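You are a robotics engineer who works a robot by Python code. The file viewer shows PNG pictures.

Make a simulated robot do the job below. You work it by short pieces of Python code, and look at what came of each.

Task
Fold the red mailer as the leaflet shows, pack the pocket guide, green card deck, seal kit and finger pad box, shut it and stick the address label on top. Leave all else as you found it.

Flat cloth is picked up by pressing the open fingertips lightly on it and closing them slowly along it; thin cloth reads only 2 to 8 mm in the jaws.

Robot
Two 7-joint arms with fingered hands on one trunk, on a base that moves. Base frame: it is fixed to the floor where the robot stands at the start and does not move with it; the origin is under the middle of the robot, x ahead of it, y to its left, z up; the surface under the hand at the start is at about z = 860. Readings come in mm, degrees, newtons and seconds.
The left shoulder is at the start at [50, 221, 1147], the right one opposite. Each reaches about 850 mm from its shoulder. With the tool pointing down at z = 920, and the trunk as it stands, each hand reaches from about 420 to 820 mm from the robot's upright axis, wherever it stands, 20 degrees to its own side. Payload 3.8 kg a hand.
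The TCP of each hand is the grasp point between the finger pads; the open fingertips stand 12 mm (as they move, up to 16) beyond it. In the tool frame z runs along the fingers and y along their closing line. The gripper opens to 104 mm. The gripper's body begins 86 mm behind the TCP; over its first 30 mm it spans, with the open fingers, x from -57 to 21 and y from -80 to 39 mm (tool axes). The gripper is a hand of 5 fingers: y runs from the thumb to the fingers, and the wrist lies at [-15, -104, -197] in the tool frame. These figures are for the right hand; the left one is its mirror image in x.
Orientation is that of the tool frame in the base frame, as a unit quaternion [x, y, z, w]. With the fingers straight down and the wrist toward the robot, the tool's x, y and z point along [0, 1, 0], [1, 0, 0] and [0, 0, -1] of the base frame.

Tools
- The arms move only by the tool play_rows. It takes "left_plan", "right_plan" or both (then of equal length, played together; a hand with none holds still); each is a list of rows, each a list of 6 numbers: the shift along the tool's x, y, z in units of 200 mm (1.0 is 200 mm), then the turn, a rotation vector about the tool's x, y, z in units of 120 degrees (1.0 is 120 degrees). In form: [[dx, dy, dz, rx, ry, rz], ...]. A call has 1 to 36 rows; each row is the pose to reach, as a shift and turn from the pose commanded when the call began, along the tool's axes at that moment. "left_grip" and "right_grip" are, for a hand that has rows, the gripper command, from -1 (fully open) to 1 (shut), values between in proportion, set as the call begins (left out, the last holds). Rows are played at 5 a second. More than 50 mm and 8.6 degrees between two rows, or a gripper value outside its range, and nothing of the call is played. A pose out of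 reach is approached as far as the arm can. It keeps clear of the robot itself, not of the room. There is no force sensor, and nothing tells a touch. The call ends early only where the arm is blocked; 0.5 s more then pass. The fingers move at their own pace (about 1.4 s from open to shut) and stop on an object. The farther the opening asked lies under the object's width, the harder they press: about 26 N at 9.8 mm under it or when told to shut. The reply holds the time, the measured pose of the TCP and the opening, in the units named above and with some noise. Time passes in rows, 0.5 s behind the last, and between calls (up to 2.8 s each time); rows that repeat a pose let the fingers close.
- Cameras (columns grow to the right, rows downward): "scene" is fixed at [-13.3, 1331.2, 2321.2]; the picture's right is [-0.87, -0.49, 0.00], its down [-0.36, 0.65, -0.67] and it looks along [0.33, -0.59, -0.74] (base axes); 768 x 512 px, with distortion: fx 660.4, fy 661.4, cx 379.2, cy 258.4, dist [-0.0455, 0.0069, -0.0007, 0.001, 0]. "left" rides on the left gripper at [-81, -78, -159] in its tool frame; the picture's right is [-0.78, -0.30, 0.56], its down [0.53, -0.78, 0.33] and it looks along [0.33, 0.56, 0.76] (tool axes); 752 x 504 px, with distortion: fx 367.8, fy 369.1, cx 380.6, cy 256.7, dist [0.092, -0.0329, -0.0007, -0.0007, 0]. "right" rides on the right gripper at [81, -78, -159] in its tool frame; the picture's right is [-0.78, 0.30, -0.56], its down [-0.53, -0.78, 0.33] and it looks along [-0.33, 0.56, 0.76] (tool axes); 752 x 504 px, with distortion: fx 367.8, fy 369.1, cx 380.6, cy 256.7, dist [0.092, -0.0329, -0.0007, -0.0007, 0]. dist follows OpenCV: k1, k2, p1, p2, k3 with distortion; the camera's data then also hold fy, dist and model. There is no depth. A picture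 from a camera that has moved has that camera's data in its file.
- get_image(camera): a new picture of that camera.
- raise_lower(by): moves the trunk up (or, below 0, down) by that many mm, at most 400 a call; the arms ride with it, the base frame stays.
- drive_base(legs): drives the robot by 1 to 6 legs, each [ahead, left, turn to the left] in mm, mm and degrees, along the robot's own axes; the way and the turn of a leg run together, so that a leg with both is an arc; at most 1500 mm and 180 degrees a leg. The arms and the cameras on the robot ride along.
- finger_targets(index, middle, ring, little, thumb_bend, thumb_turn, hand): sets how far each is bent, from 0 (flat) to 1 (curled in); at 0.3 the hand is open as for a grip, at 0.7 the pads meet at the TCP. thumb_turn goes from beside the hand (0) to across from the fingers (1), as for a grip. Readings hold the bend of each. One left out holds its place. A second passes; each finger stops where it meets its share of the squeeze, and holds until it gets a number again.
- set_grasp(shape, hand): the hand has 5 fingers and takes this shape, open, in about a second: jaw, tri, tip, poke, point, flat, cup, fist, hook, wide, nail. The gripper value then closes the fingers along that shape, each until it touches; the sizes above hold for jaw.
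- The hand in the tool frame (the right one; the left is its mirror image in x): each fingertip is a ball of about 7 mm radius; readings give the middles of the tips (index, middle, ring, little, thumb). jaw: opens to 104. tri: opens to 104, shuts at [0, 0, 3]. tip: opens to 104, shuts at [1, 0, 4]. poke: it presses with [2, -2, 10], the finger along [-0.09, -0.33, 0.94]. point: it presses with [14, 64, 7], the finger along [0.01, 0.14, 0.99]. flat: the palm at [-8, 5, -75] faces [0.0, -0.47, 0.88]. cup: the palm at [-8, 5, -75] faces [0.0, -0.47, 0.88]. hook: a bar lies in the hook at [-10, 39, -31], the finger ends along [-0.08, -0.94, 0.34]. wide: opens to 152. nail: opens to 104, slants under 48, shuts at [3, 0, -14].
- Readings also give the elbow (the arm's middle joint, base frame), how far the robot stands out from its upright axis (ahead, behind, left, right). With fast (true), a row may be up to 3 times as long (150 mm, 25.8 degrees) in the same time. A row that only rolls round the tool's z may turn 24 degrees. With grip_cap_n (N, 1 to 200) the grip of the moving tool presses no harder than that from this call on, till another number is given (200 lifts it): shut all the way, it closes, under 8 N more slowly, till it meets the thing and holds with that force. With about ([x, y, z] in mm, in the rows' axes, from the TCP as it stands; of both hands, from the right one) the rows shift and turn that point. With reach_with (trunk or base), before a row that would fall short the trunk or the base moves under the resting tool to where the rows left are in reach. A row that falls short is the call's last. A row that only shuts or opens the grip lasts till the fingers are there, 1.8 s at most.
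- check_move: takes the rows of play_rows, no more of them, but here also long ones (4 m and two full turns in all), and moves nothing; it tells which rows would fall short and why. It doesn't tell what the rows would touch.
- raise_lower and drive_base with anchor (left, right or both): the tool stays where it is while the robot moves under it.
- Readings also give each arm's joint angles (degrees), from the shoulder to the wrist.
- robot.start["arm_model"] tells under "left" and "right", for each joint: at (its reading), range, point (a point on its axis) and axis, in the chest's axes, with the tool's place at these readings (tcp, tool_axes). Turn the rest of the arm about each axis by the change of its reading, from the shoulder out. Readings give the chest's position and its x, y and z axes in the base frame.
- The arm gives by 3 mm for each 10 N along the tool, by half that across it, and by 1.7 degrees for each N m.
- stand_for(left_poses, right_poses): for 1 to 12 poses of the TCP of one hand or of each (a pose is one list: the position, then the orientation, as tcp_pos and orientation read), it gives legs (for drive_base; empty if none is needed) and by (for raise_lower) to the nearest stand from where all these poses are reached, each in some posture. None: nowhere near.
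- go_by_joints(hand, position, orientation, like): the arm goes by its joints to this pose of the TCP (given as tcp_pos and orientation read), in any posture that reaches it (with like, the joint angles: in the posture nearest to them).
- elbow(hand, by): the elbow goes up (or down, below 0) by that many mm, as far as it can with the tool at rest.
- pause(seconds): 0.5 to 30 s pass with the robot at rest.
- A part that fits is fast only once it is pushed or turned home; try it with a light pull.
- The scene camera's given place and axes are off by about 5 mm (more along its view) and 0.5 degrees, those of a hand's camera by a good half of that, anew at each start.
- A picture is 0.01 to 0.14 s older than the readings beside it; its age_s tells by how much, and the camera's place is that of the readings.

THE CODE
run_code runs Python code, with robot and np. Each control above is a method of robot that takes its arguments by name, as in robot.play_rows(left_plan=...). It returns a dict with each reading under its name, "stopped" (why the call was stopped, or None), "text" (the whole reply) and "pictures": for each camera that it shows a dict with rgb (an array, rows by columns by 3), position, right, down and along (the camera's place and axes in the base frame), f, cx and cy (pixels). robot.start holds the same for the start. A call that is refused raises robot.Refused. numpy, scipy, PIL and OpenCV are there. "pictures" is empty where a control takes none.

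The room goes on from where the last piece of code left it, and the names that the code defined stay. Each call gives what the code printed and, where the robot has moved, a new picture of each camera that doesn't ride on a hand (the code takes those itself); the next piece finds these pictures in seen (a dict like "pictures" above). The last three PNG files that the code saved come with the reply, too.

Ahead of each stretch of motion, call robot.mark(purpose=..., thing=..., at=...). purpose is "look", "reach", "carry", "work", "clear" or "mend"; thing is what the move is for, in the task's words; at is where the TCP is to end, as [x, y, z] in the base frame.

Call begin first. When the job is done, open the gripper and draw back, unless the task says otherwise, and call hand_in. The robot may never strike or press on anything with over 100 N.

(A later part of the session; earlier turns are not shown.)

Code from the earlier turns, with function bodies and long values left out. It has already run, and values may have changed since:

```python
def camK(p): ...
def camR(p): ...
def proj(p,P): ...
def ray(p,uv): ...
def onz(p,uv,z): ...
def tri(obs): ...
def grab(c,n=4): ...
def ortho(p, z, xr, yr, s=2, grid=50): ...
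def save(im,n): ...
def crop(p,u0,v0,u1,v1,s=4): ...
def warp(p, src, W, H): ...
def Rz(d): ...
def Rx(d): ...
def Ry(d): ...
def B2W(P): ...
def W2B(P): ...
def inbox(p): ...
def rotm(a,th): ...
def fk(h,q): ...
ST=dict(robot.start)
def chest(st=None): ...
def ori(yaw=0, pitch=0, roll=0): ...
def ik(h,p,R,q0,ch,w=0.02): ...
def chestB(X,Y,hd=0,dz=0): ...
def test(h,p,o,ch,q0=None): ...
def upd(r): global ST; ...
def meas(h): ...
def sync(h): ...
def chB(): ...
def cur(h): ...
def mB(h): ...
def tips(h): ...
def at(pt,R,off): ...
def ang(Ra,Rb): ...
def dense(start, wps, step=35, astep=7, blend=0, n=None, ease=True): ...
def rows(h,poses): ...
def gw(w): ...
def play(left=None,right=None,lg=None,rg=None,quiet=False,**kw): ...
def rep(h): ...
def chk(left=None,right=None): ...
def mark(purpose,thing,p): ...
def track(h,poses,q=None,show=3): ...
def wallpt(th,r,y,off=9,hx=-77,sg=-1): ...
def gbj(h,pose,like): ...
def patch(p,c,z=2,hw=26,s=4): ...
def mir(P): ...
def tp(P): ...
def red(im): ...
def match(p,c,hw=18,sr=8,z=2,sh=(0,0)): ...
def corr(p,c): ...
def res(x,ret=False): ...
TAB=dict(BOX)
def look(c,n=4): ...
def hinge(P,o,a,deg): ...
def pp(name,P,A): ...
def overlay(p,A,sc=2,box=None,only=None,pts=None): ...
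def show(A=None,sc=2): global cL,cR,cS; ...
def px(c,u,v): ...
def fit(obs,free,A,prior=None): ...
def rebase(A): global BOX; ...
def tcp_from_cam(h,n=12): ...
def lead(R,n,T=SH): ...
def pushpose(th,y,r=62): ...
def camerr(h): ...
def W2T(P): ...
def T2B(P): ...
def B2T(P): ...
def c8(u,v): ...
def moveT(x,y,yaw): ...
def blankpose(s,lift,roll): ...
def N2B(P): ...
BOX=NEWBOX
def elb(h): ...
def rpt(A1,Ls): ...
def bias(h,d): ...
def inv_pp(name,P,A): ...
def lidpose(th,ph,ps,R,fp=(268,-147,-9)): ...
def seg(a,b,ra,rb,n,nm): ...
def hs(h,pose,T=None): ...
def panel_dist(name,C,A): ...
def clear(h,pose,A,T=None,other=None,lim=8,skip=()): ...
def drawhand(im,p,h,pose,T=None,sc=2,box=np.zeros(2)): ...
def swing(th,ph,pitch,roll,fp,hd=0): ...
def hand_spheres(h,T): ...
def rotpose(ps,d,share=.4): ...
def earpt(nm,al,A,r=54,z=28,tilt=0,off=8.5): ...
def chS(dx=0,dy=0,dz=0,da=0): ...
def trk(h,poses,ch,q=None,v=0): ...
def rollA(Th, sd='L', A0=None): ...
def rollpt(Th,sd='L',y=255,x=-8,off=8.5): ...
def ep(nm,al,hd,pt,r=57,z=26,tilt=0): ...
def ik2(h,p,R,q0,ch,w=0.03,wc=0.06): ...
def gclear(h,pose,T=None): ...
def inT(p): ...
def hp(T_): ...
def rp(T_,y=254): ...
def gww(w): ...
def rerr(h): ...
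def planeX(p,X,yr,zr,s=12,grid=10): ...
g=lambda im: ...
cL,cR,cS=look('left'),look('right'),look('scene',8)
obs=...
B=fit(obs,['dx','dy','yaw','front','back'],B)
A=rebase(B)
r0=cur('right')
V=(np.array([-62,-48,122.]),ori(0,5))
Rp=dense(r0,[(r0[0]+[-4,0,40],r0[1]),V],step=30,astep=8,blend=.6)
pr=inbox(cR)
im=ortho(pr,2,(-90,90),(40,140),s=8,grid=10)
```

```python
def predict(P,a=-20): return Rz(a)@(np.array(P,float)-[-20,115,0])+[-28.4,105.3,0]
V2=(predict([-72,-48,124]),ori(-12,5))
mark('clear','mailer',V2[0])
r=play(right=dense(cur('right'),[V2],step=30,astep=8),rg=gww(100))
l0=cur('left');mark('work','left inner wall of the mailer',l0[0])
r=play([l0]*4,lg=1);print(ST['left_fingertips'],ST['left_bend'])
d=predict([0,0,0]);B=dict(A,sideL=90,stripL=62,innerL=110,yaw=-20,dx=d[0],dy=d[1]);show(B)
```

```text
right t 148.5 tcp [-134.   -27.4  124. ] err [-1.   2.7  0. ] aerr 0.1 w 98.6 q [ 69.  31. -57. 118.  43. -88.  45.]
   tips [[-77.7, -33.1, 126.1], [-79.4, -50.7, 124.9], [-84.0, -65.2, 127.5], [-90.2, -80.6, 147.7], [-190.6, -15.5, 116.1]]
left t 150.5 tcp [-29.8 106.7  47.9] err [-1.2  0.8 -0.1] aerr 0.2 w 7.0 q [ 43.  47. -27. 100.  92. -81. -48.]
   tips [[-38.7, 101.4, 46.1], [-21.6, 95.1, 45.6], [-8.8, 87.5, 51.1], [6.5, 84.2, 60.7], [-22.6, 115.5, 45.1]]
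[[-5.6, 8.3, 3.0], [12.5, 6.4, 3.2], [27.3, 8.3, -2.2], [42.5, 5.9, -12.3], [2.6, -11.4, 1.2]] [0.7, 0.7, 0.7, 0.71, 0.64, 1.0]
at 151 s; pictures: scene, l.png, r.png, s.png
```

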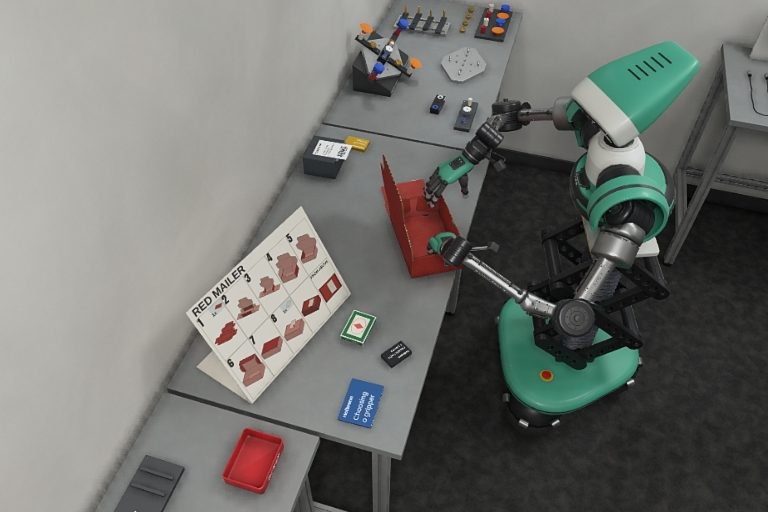

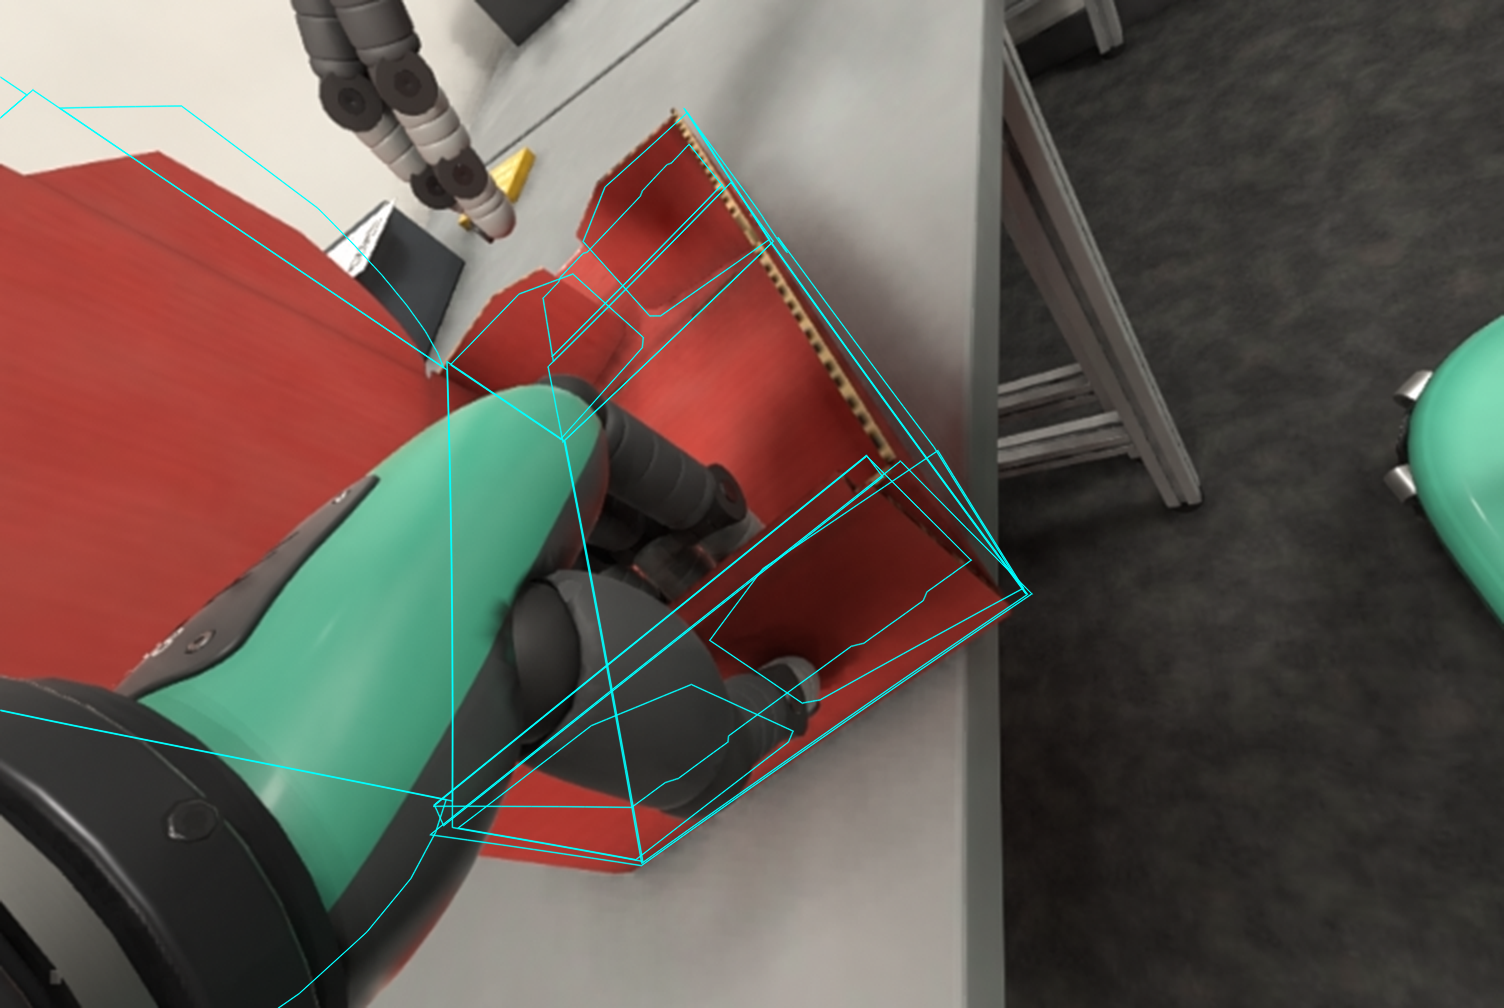

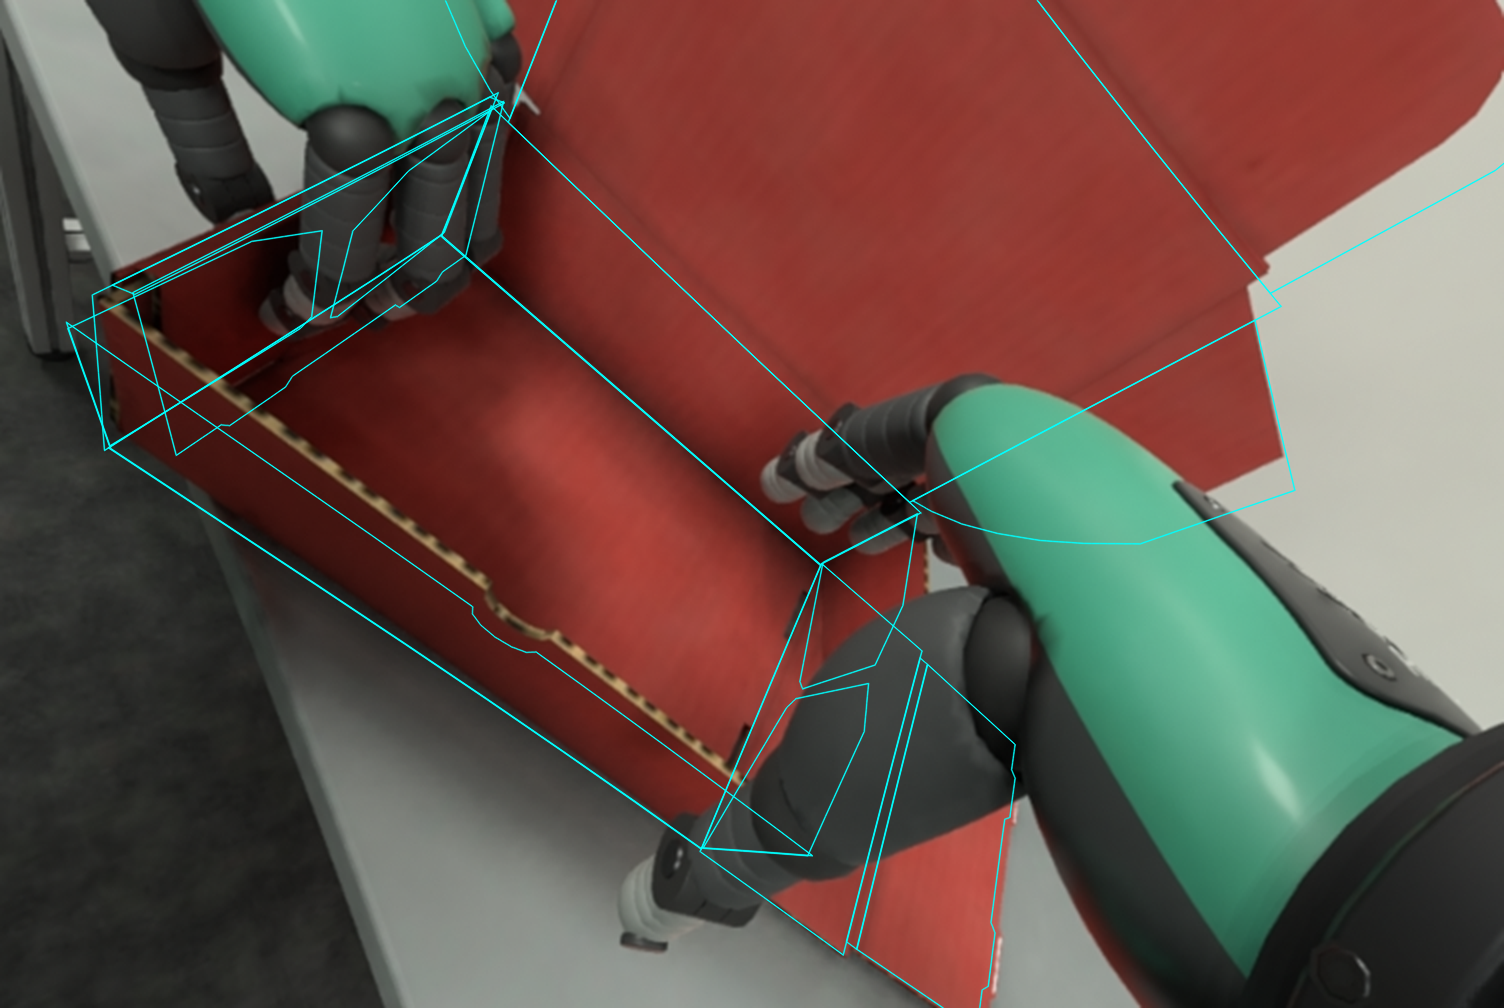

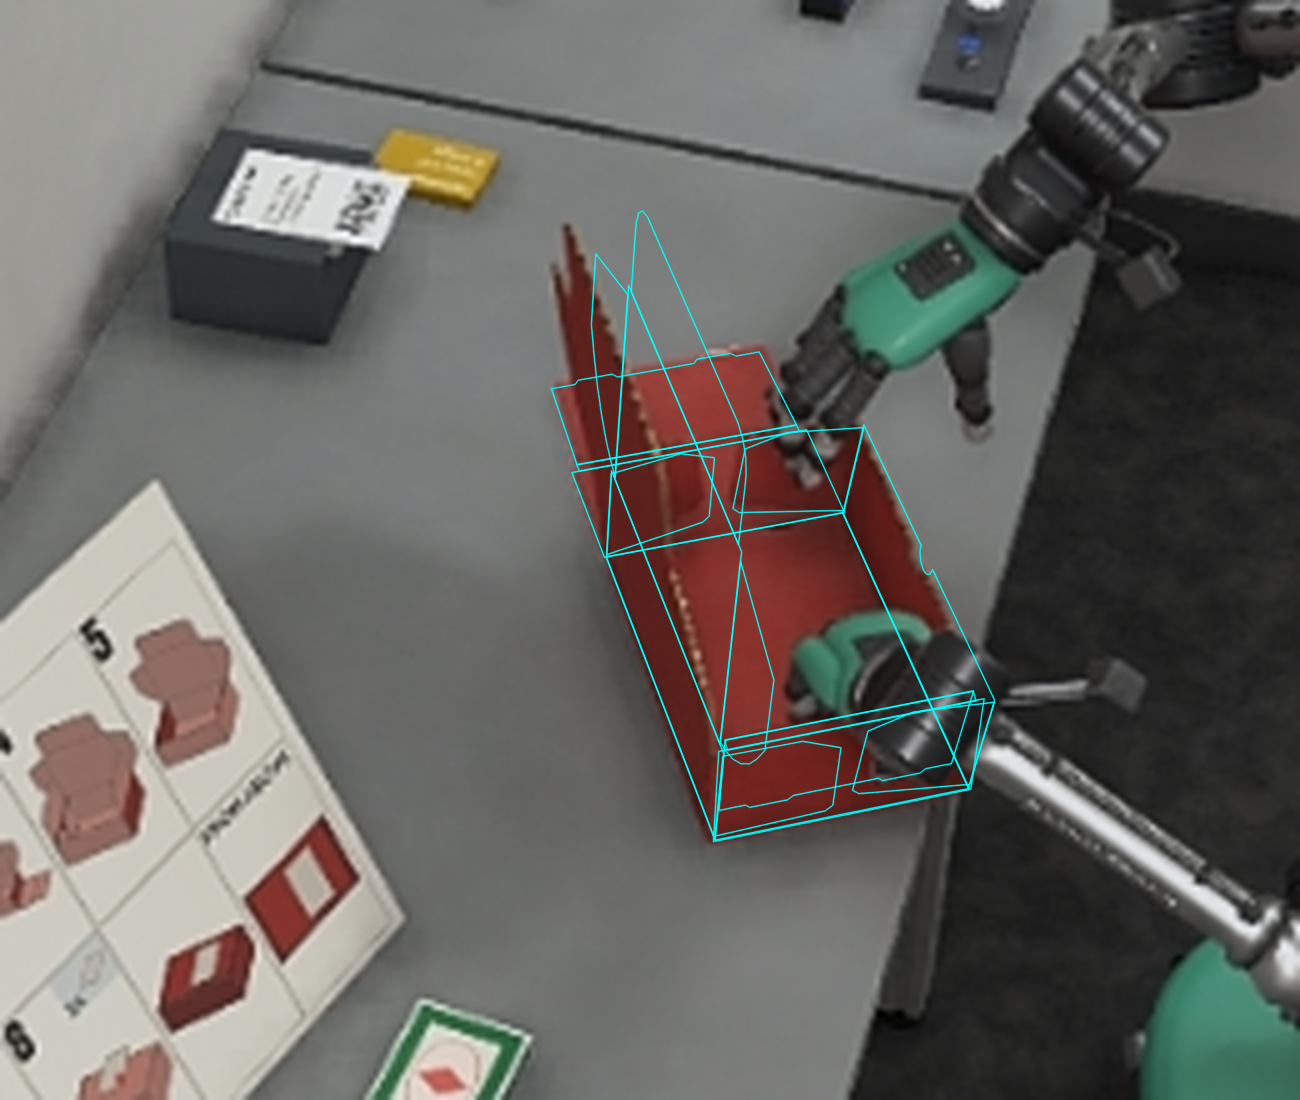

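```python
obs=[('r','base',(40.5,-115),(797,613)),('r','front',(-152,-16),(555,634)),('r','front',(-152,16),(487,580)),('r','front',(-152,118),(102,300)),('l','front',(-152,118),(892,458)),('l','front',(-152,-118),(672,108)),('l','base',(-77.5,122),(1008,608)),('l','base',(77.5,122),(636,873)),('s','innerR',(71,-276.5),(559,384)),('s','innerR',(-71,-276.5),(766,346)),('s','base',(77.5,122),(708,844)),('s','dustR',(273,-176.5),(553,264)),('l','dustR',(273,-176.5),(159,151)),('r','dustR',(273,-176.5),(1284,457)),('r','base',(-77.5,120),(118,440))]
B=fit(obs,['dx','dy','yaw','front','back','lid'],B);B2=fit(obs,['dx','dy','yaw','front','back','lid','tx','ty','dz'],B)
A=rebase(B);rep('left');print(B2T([0,0,0]),BOX['a']-TAB['a'])
cR=look('right',8);pr=inbox(cR);save(g(g(crop(cR,30,100,210,240,8))),'c');save(g(g(ortho(pr,2,(-90,90),(60,140),s=8,grid=10))),'o');save(g(g(planeX(pr,-75,(85,140),(35,95),16))),'c2')
```

```text
{'dx': -47.2, 'dy': -12.3, 'yaw': -20.7, 'front': 87.0, 'back': 96.0, 'lid': -17.8} res [ 0.1  0.6  6.4  5.8 -6.  -1.9  1.7  3.   3.7  4.9  0.6  4.3  5.9  0.4 -1.5 -1.2 -1.6  0.2 -1.3  0.8  0.  -0.4  0.3 -0.8  0.2  0.  -0.  -0.3  0.3 -0.9]
{'dx': -46.9, 'dy': -12.6, 'yaw': -20.8, 'front': 84.2, 'back': 89.4, 'lid': -4.3, 'tx': 0.1, 'ty': 1.9, 'dz': 0.6} res [-0.2  0.8  7.8  5.6 -5.  -2.6  0.4 -0.3  1.2  0.5 -0.8  0.5  2.7 -1.  -0.3 -0.9 -1.5  0.6 -1.2  0.2 -0.2 -0.1  0.1 -0.8  0.3  0.2  0.2 -0.1  1.3 -4. ]
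BOX {'o': array([536.21,  85.37, 860.  ]), 'a': np.float64(43.73944016756889)}
left t 150.5 tcp [-25.8 117.4  47.9] err [-1.4  0.3 -0.1] aerr 0.2 w 7.0 q [ 43.  47. -27. 100.  92. -81. -48.]
   tips [[-32.2, 109.4, 46.1], [-14.0, 109.5, 45.6], [0.7, 106.9, 51.1], [16.2, 109.2, 60.7], [-22.1, 128.3, 45.1]]
[-19.02  44.96   0.  ] 30.83944016756889
at 151 s; pictures: c.png, o.png, c2.png
```

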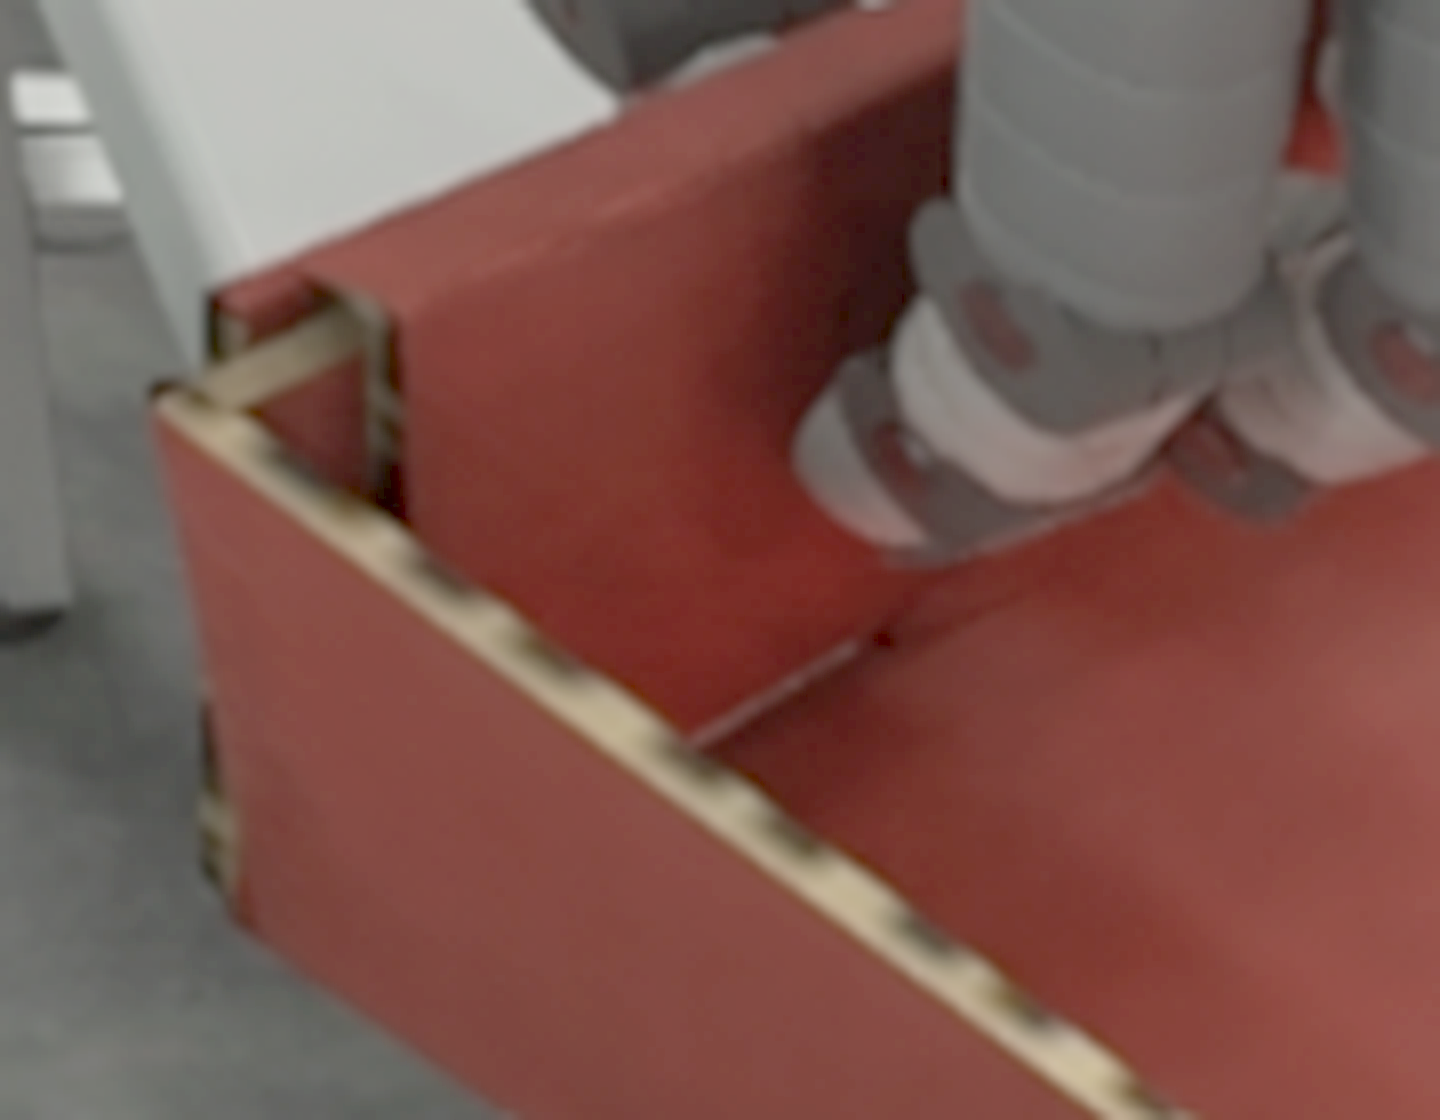

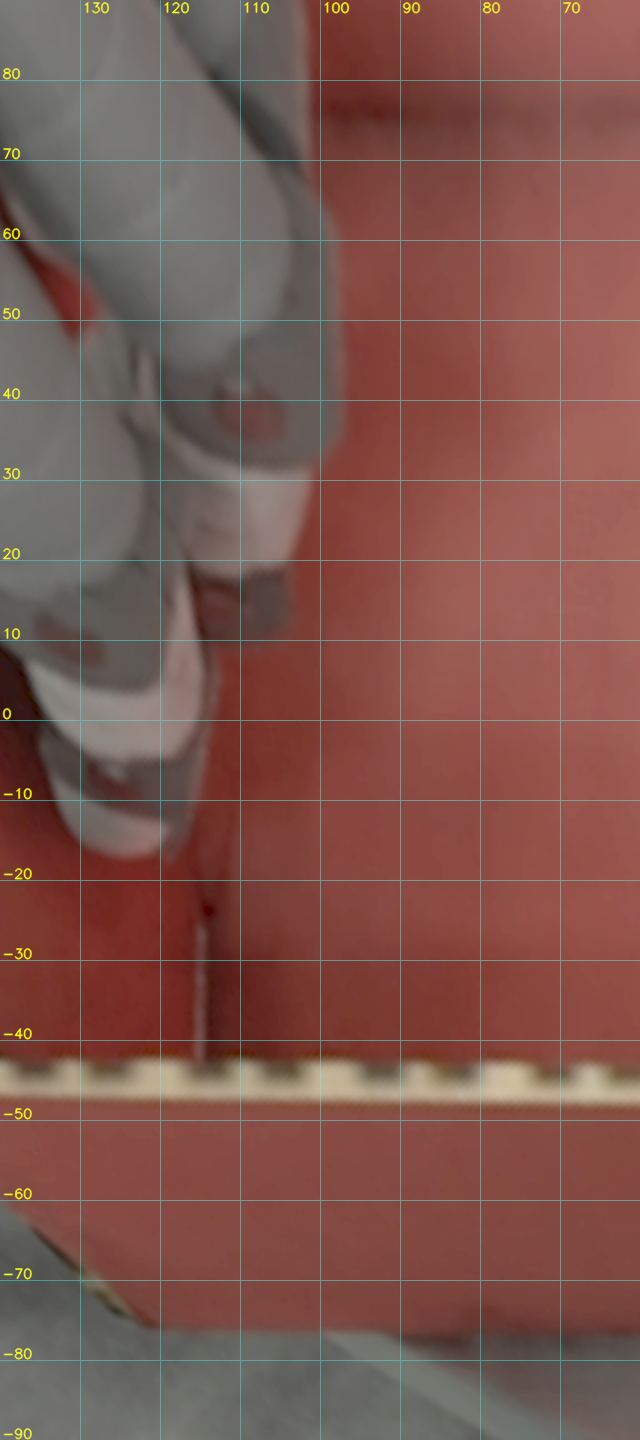

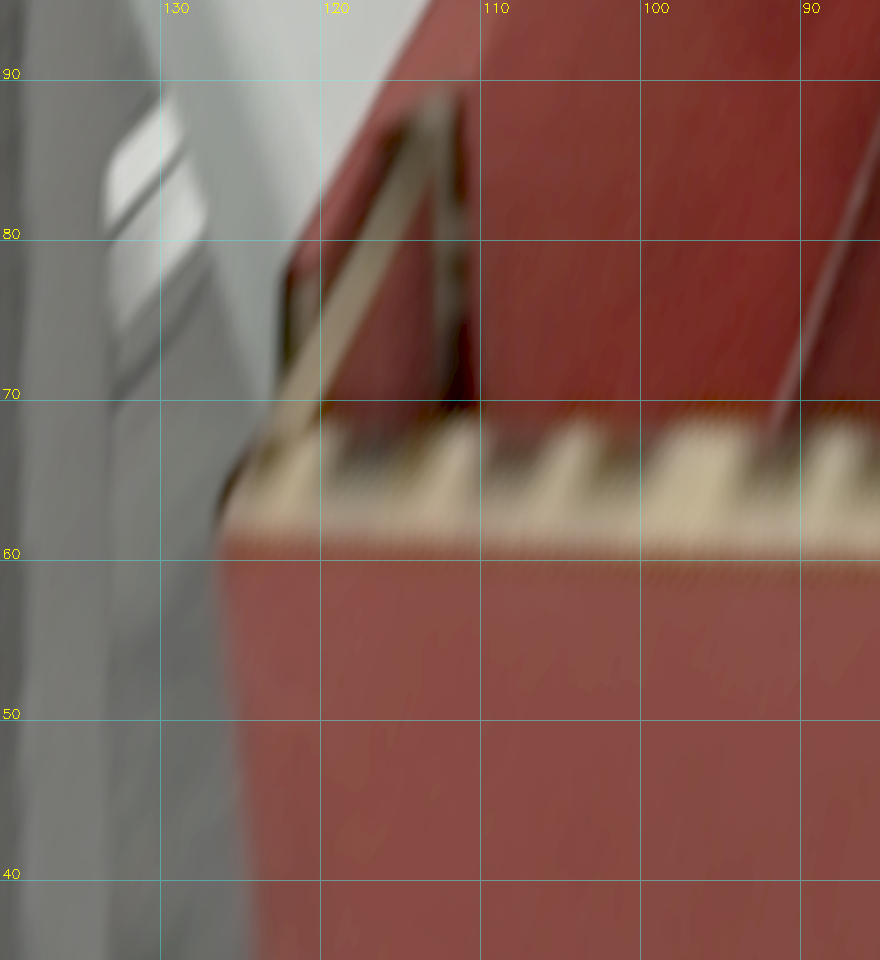

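```python
A=dict(A,front=84,back=88,lid=-2)
l0=cur('left');mark('clear','left inner wall of the mailer',l0[0])
r=play([l0]*2,lg=gww(24));print(ST['left_fingertips'],ST['left_bend']);show(A)
cR=look('right',8);pr=inbox(cR);save(g(g(crop(cR,30,100,210,240,8))),'c')
```

```text
left t 152.2 tcp [-25.3 117.   49.3] err [-0.9 -0.2  1.3] aerr 0.2 w 26.3 q [ 43.  47. -27. 100.  92. -81. -48.]
   tips [[-33.1, 95.5, 47.7], [-16.3, 95.7, 47.9], [0.3, 95.1, 52.3], [14.2, 93.6, 64.1], [-23.6, 136.5, 43.3]]
[[-5.8, 21.6, 4.7], [10.9, 19.9, 4.2], [27.5, 19.6, -0.3], [41.4, 21.4, -12.0], [-0.2, -20.3, 3.2]] [0.59, 0.6, 0.61, 0.61, 0.59, 1.0]
at 152 s; pictures: scene, r.png, s.png, c.png
```

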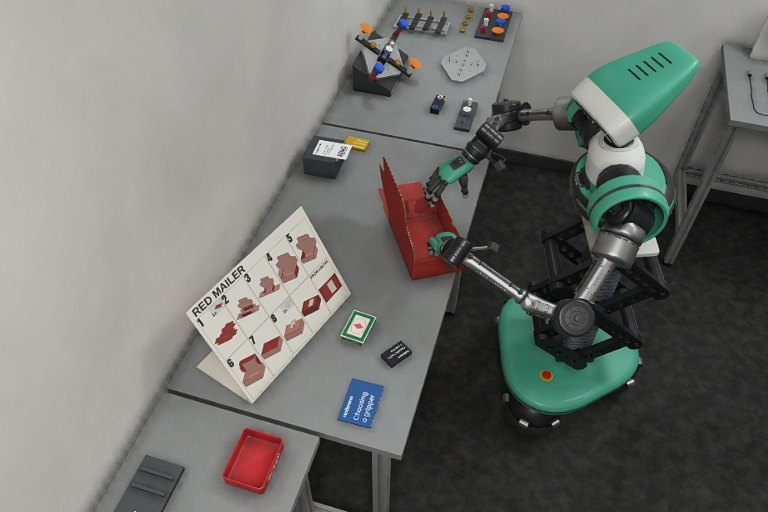

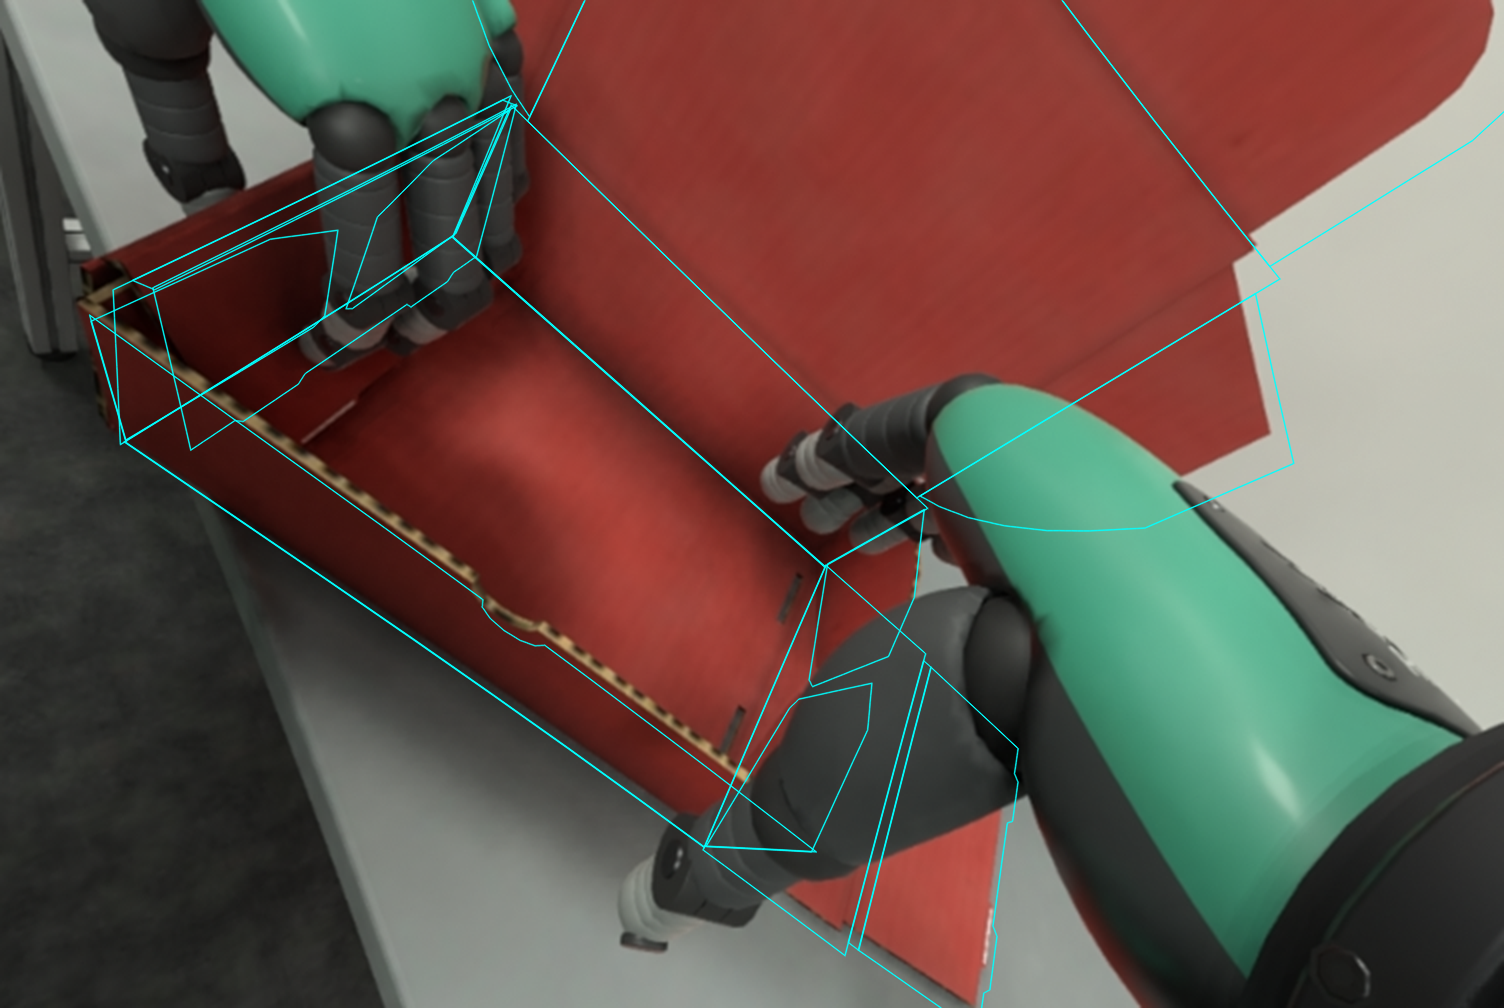

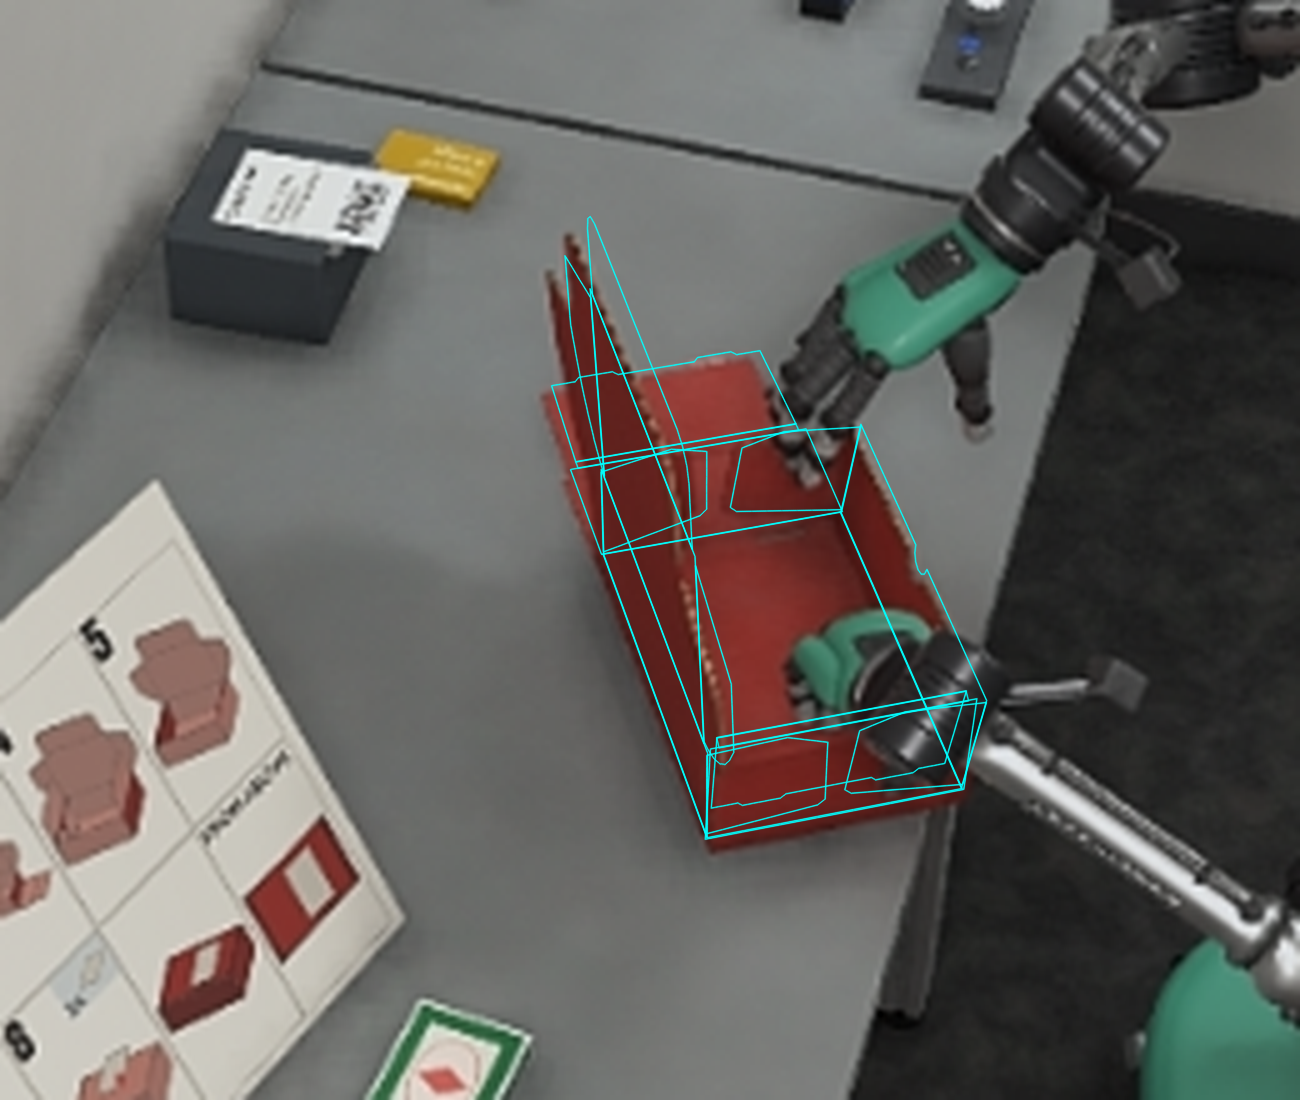

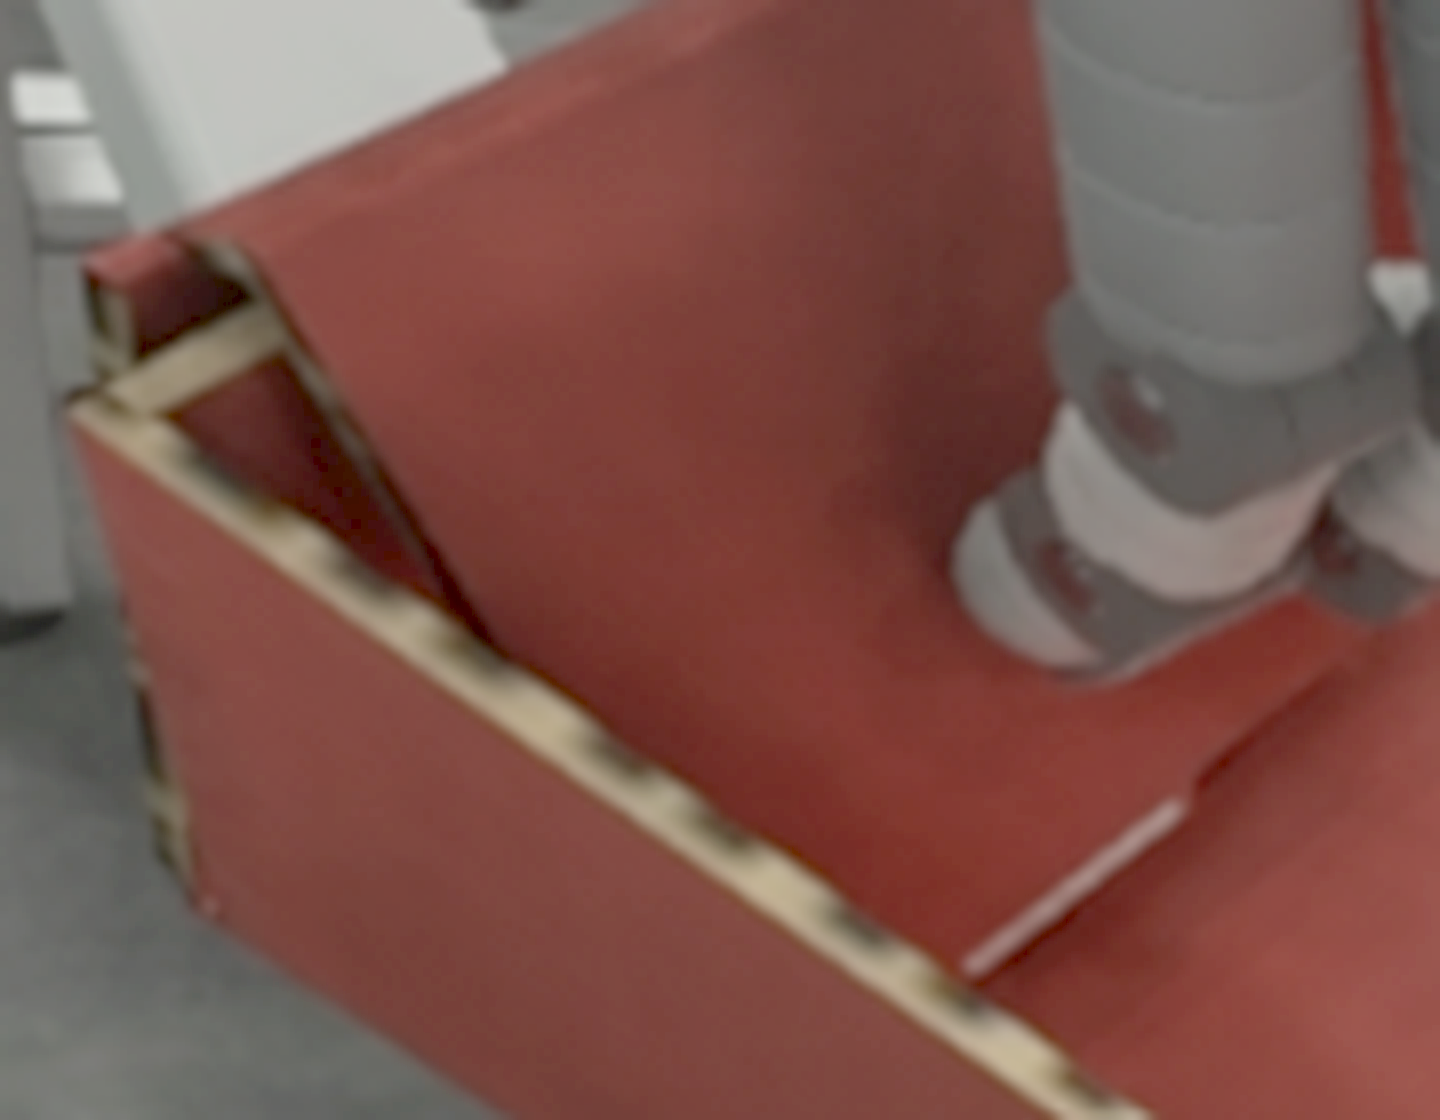

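```python
obs=[('r','base',(40.5,-115),(790,598)),('r','base',(-40.5,-115),(734,731)),('r','front',[(-152,-100),(-152,-20)],(640,695)),('r','front',(-152,118),(82,303)),('s','innerR',(71,-276.5),(541,398)),('s','innerR',(-71,-276.5),(753,357)),('s','base',(77.5,122),(709,853)),('s','dustR',(273,-176.5),(547,272)),('r','dustR',(273,-176.5),(1271,432)),('r','base',(-77.5,120),(108,428)),('r','innerR',(-71,-276.5),(975,1003))]
B=fit(obs,['dx','dy','yaw','front','back'],dict(A,lid=0.5));A=rebase(B);rep('left');print(B2T([0,0,0]),BOX['a']-TAB['a'])
mark('reach','front wall of the mailer',[-95,100,62])
r=upd(robot.set_grasp(shape='poke',hand='right'));rep('right');print(ST['right_fingertips'])
cL=look('left');save(overlay(cL,A,2),'l')
```

```text
{'dx': 3.6, 'dy': 5.5, 'yaw': 1.4, 'front': 84.6, 'back': 85.4} res [ 1.1 -0.7 -0.9  3.5 -0.3 -0.8 -1.1 -0.5 -0.6 -1.4 -0.1  0.3 -0.3  0.4 -1.   3.2 -0.8  0.5  0.5  0.3 -0.4]
BOX {'o': array([534.97,  91.81, 860.  ]), 'a': np.float64(45.15280759359685)}
left t 152.2 tcp [-26.1 112.1  49.3] err [-0.9 -0.2  1.3] aerr 0.2 w 26.3 q [ 43.  47. -27. 100.  92. -81. -48.]
   tips [[-34.4, 90.9, 47.7], [-17.6, 90.7, 47.9], [-1.0, 89.6, 52.3], [12.8, 87.8, 64.1], [-24.0, 131.7, 43.3]]
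[-18.79  51.51   0.  ] 32.25280759359685
right t 153.8 tcp [-81.4 -49.2 125.2] err [-2.6  1.3  1.2] aerr 0.3 w 0.0 q [ 70.  31. -57. 118.  43. -88.  45.]
   tips [[-78.2, -46.9, 121.7], [-86.8, -59.3, 170.0], [-88.8, -75.8, 173.8], [-89.4, -88.9, 180.7], [-85.5, -37.8, 164.4]]
[[1.9, 3.1, 3.8], [-9.4, -2.8, -45.2], [-25.5, -6.6, -49.3], [-38.4, -8.3, -56.3], [11.8, 0.7, -39.3]]
at 154 s; pictures: scene, l.png
```

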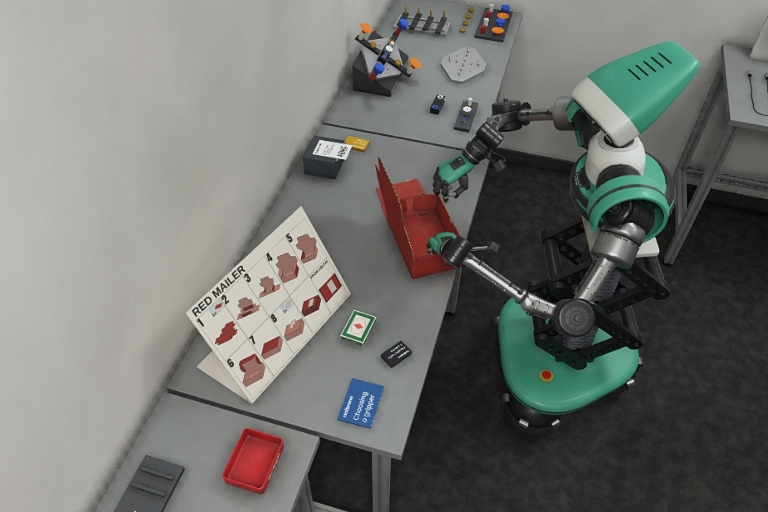

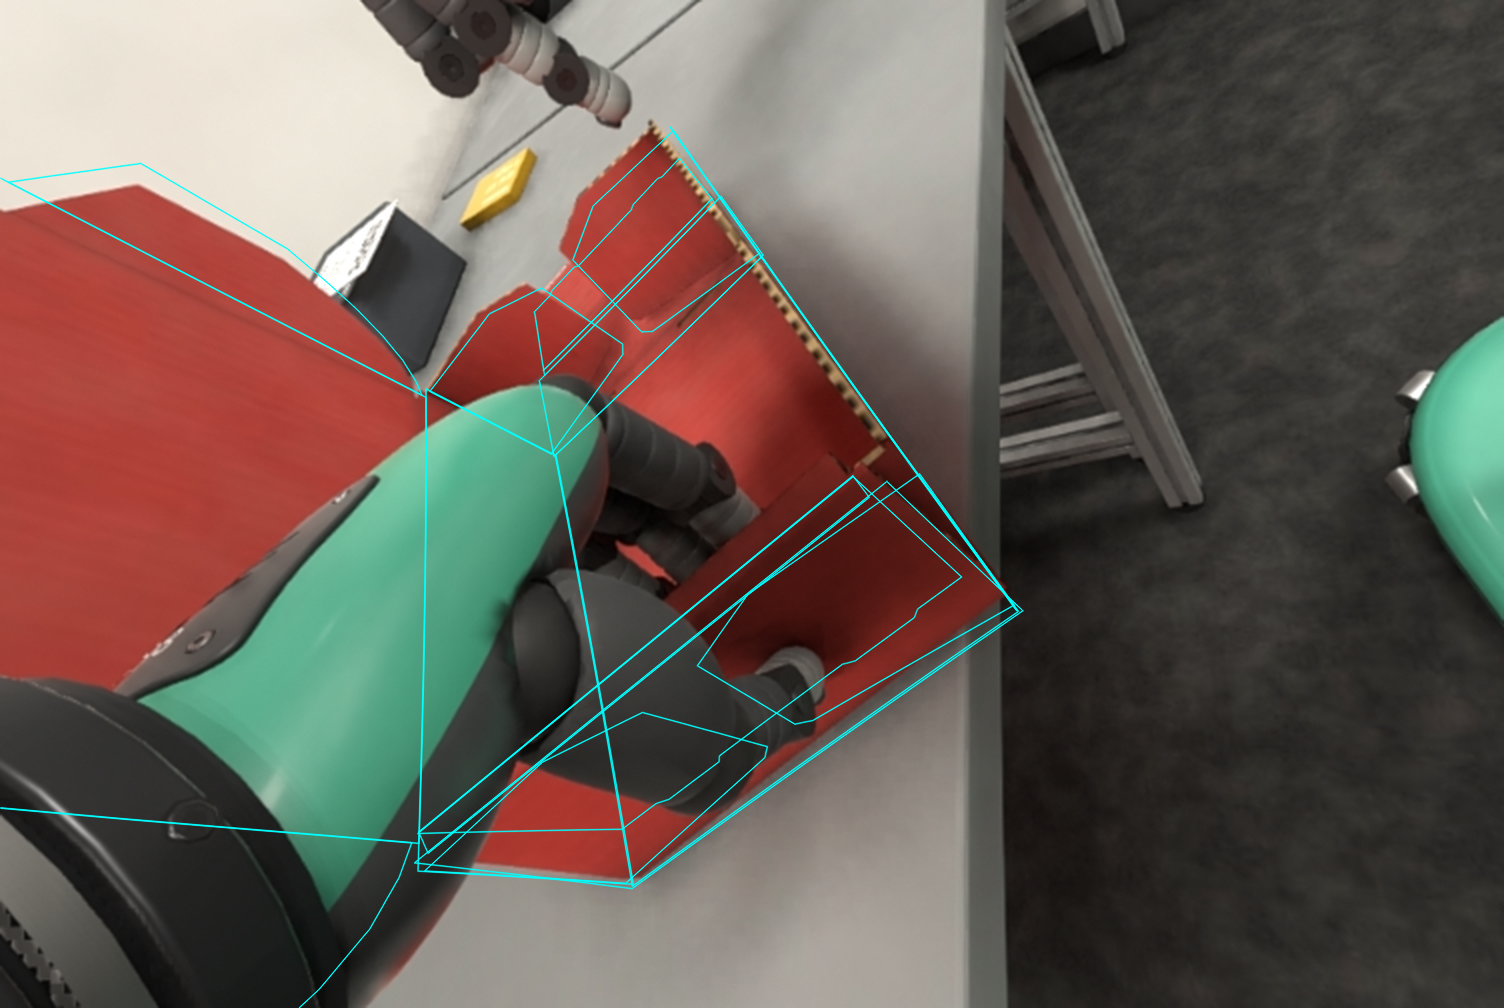

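```python
show(A)
```

```text
at 154 s; pictures: l.png, r.png, s.png
```

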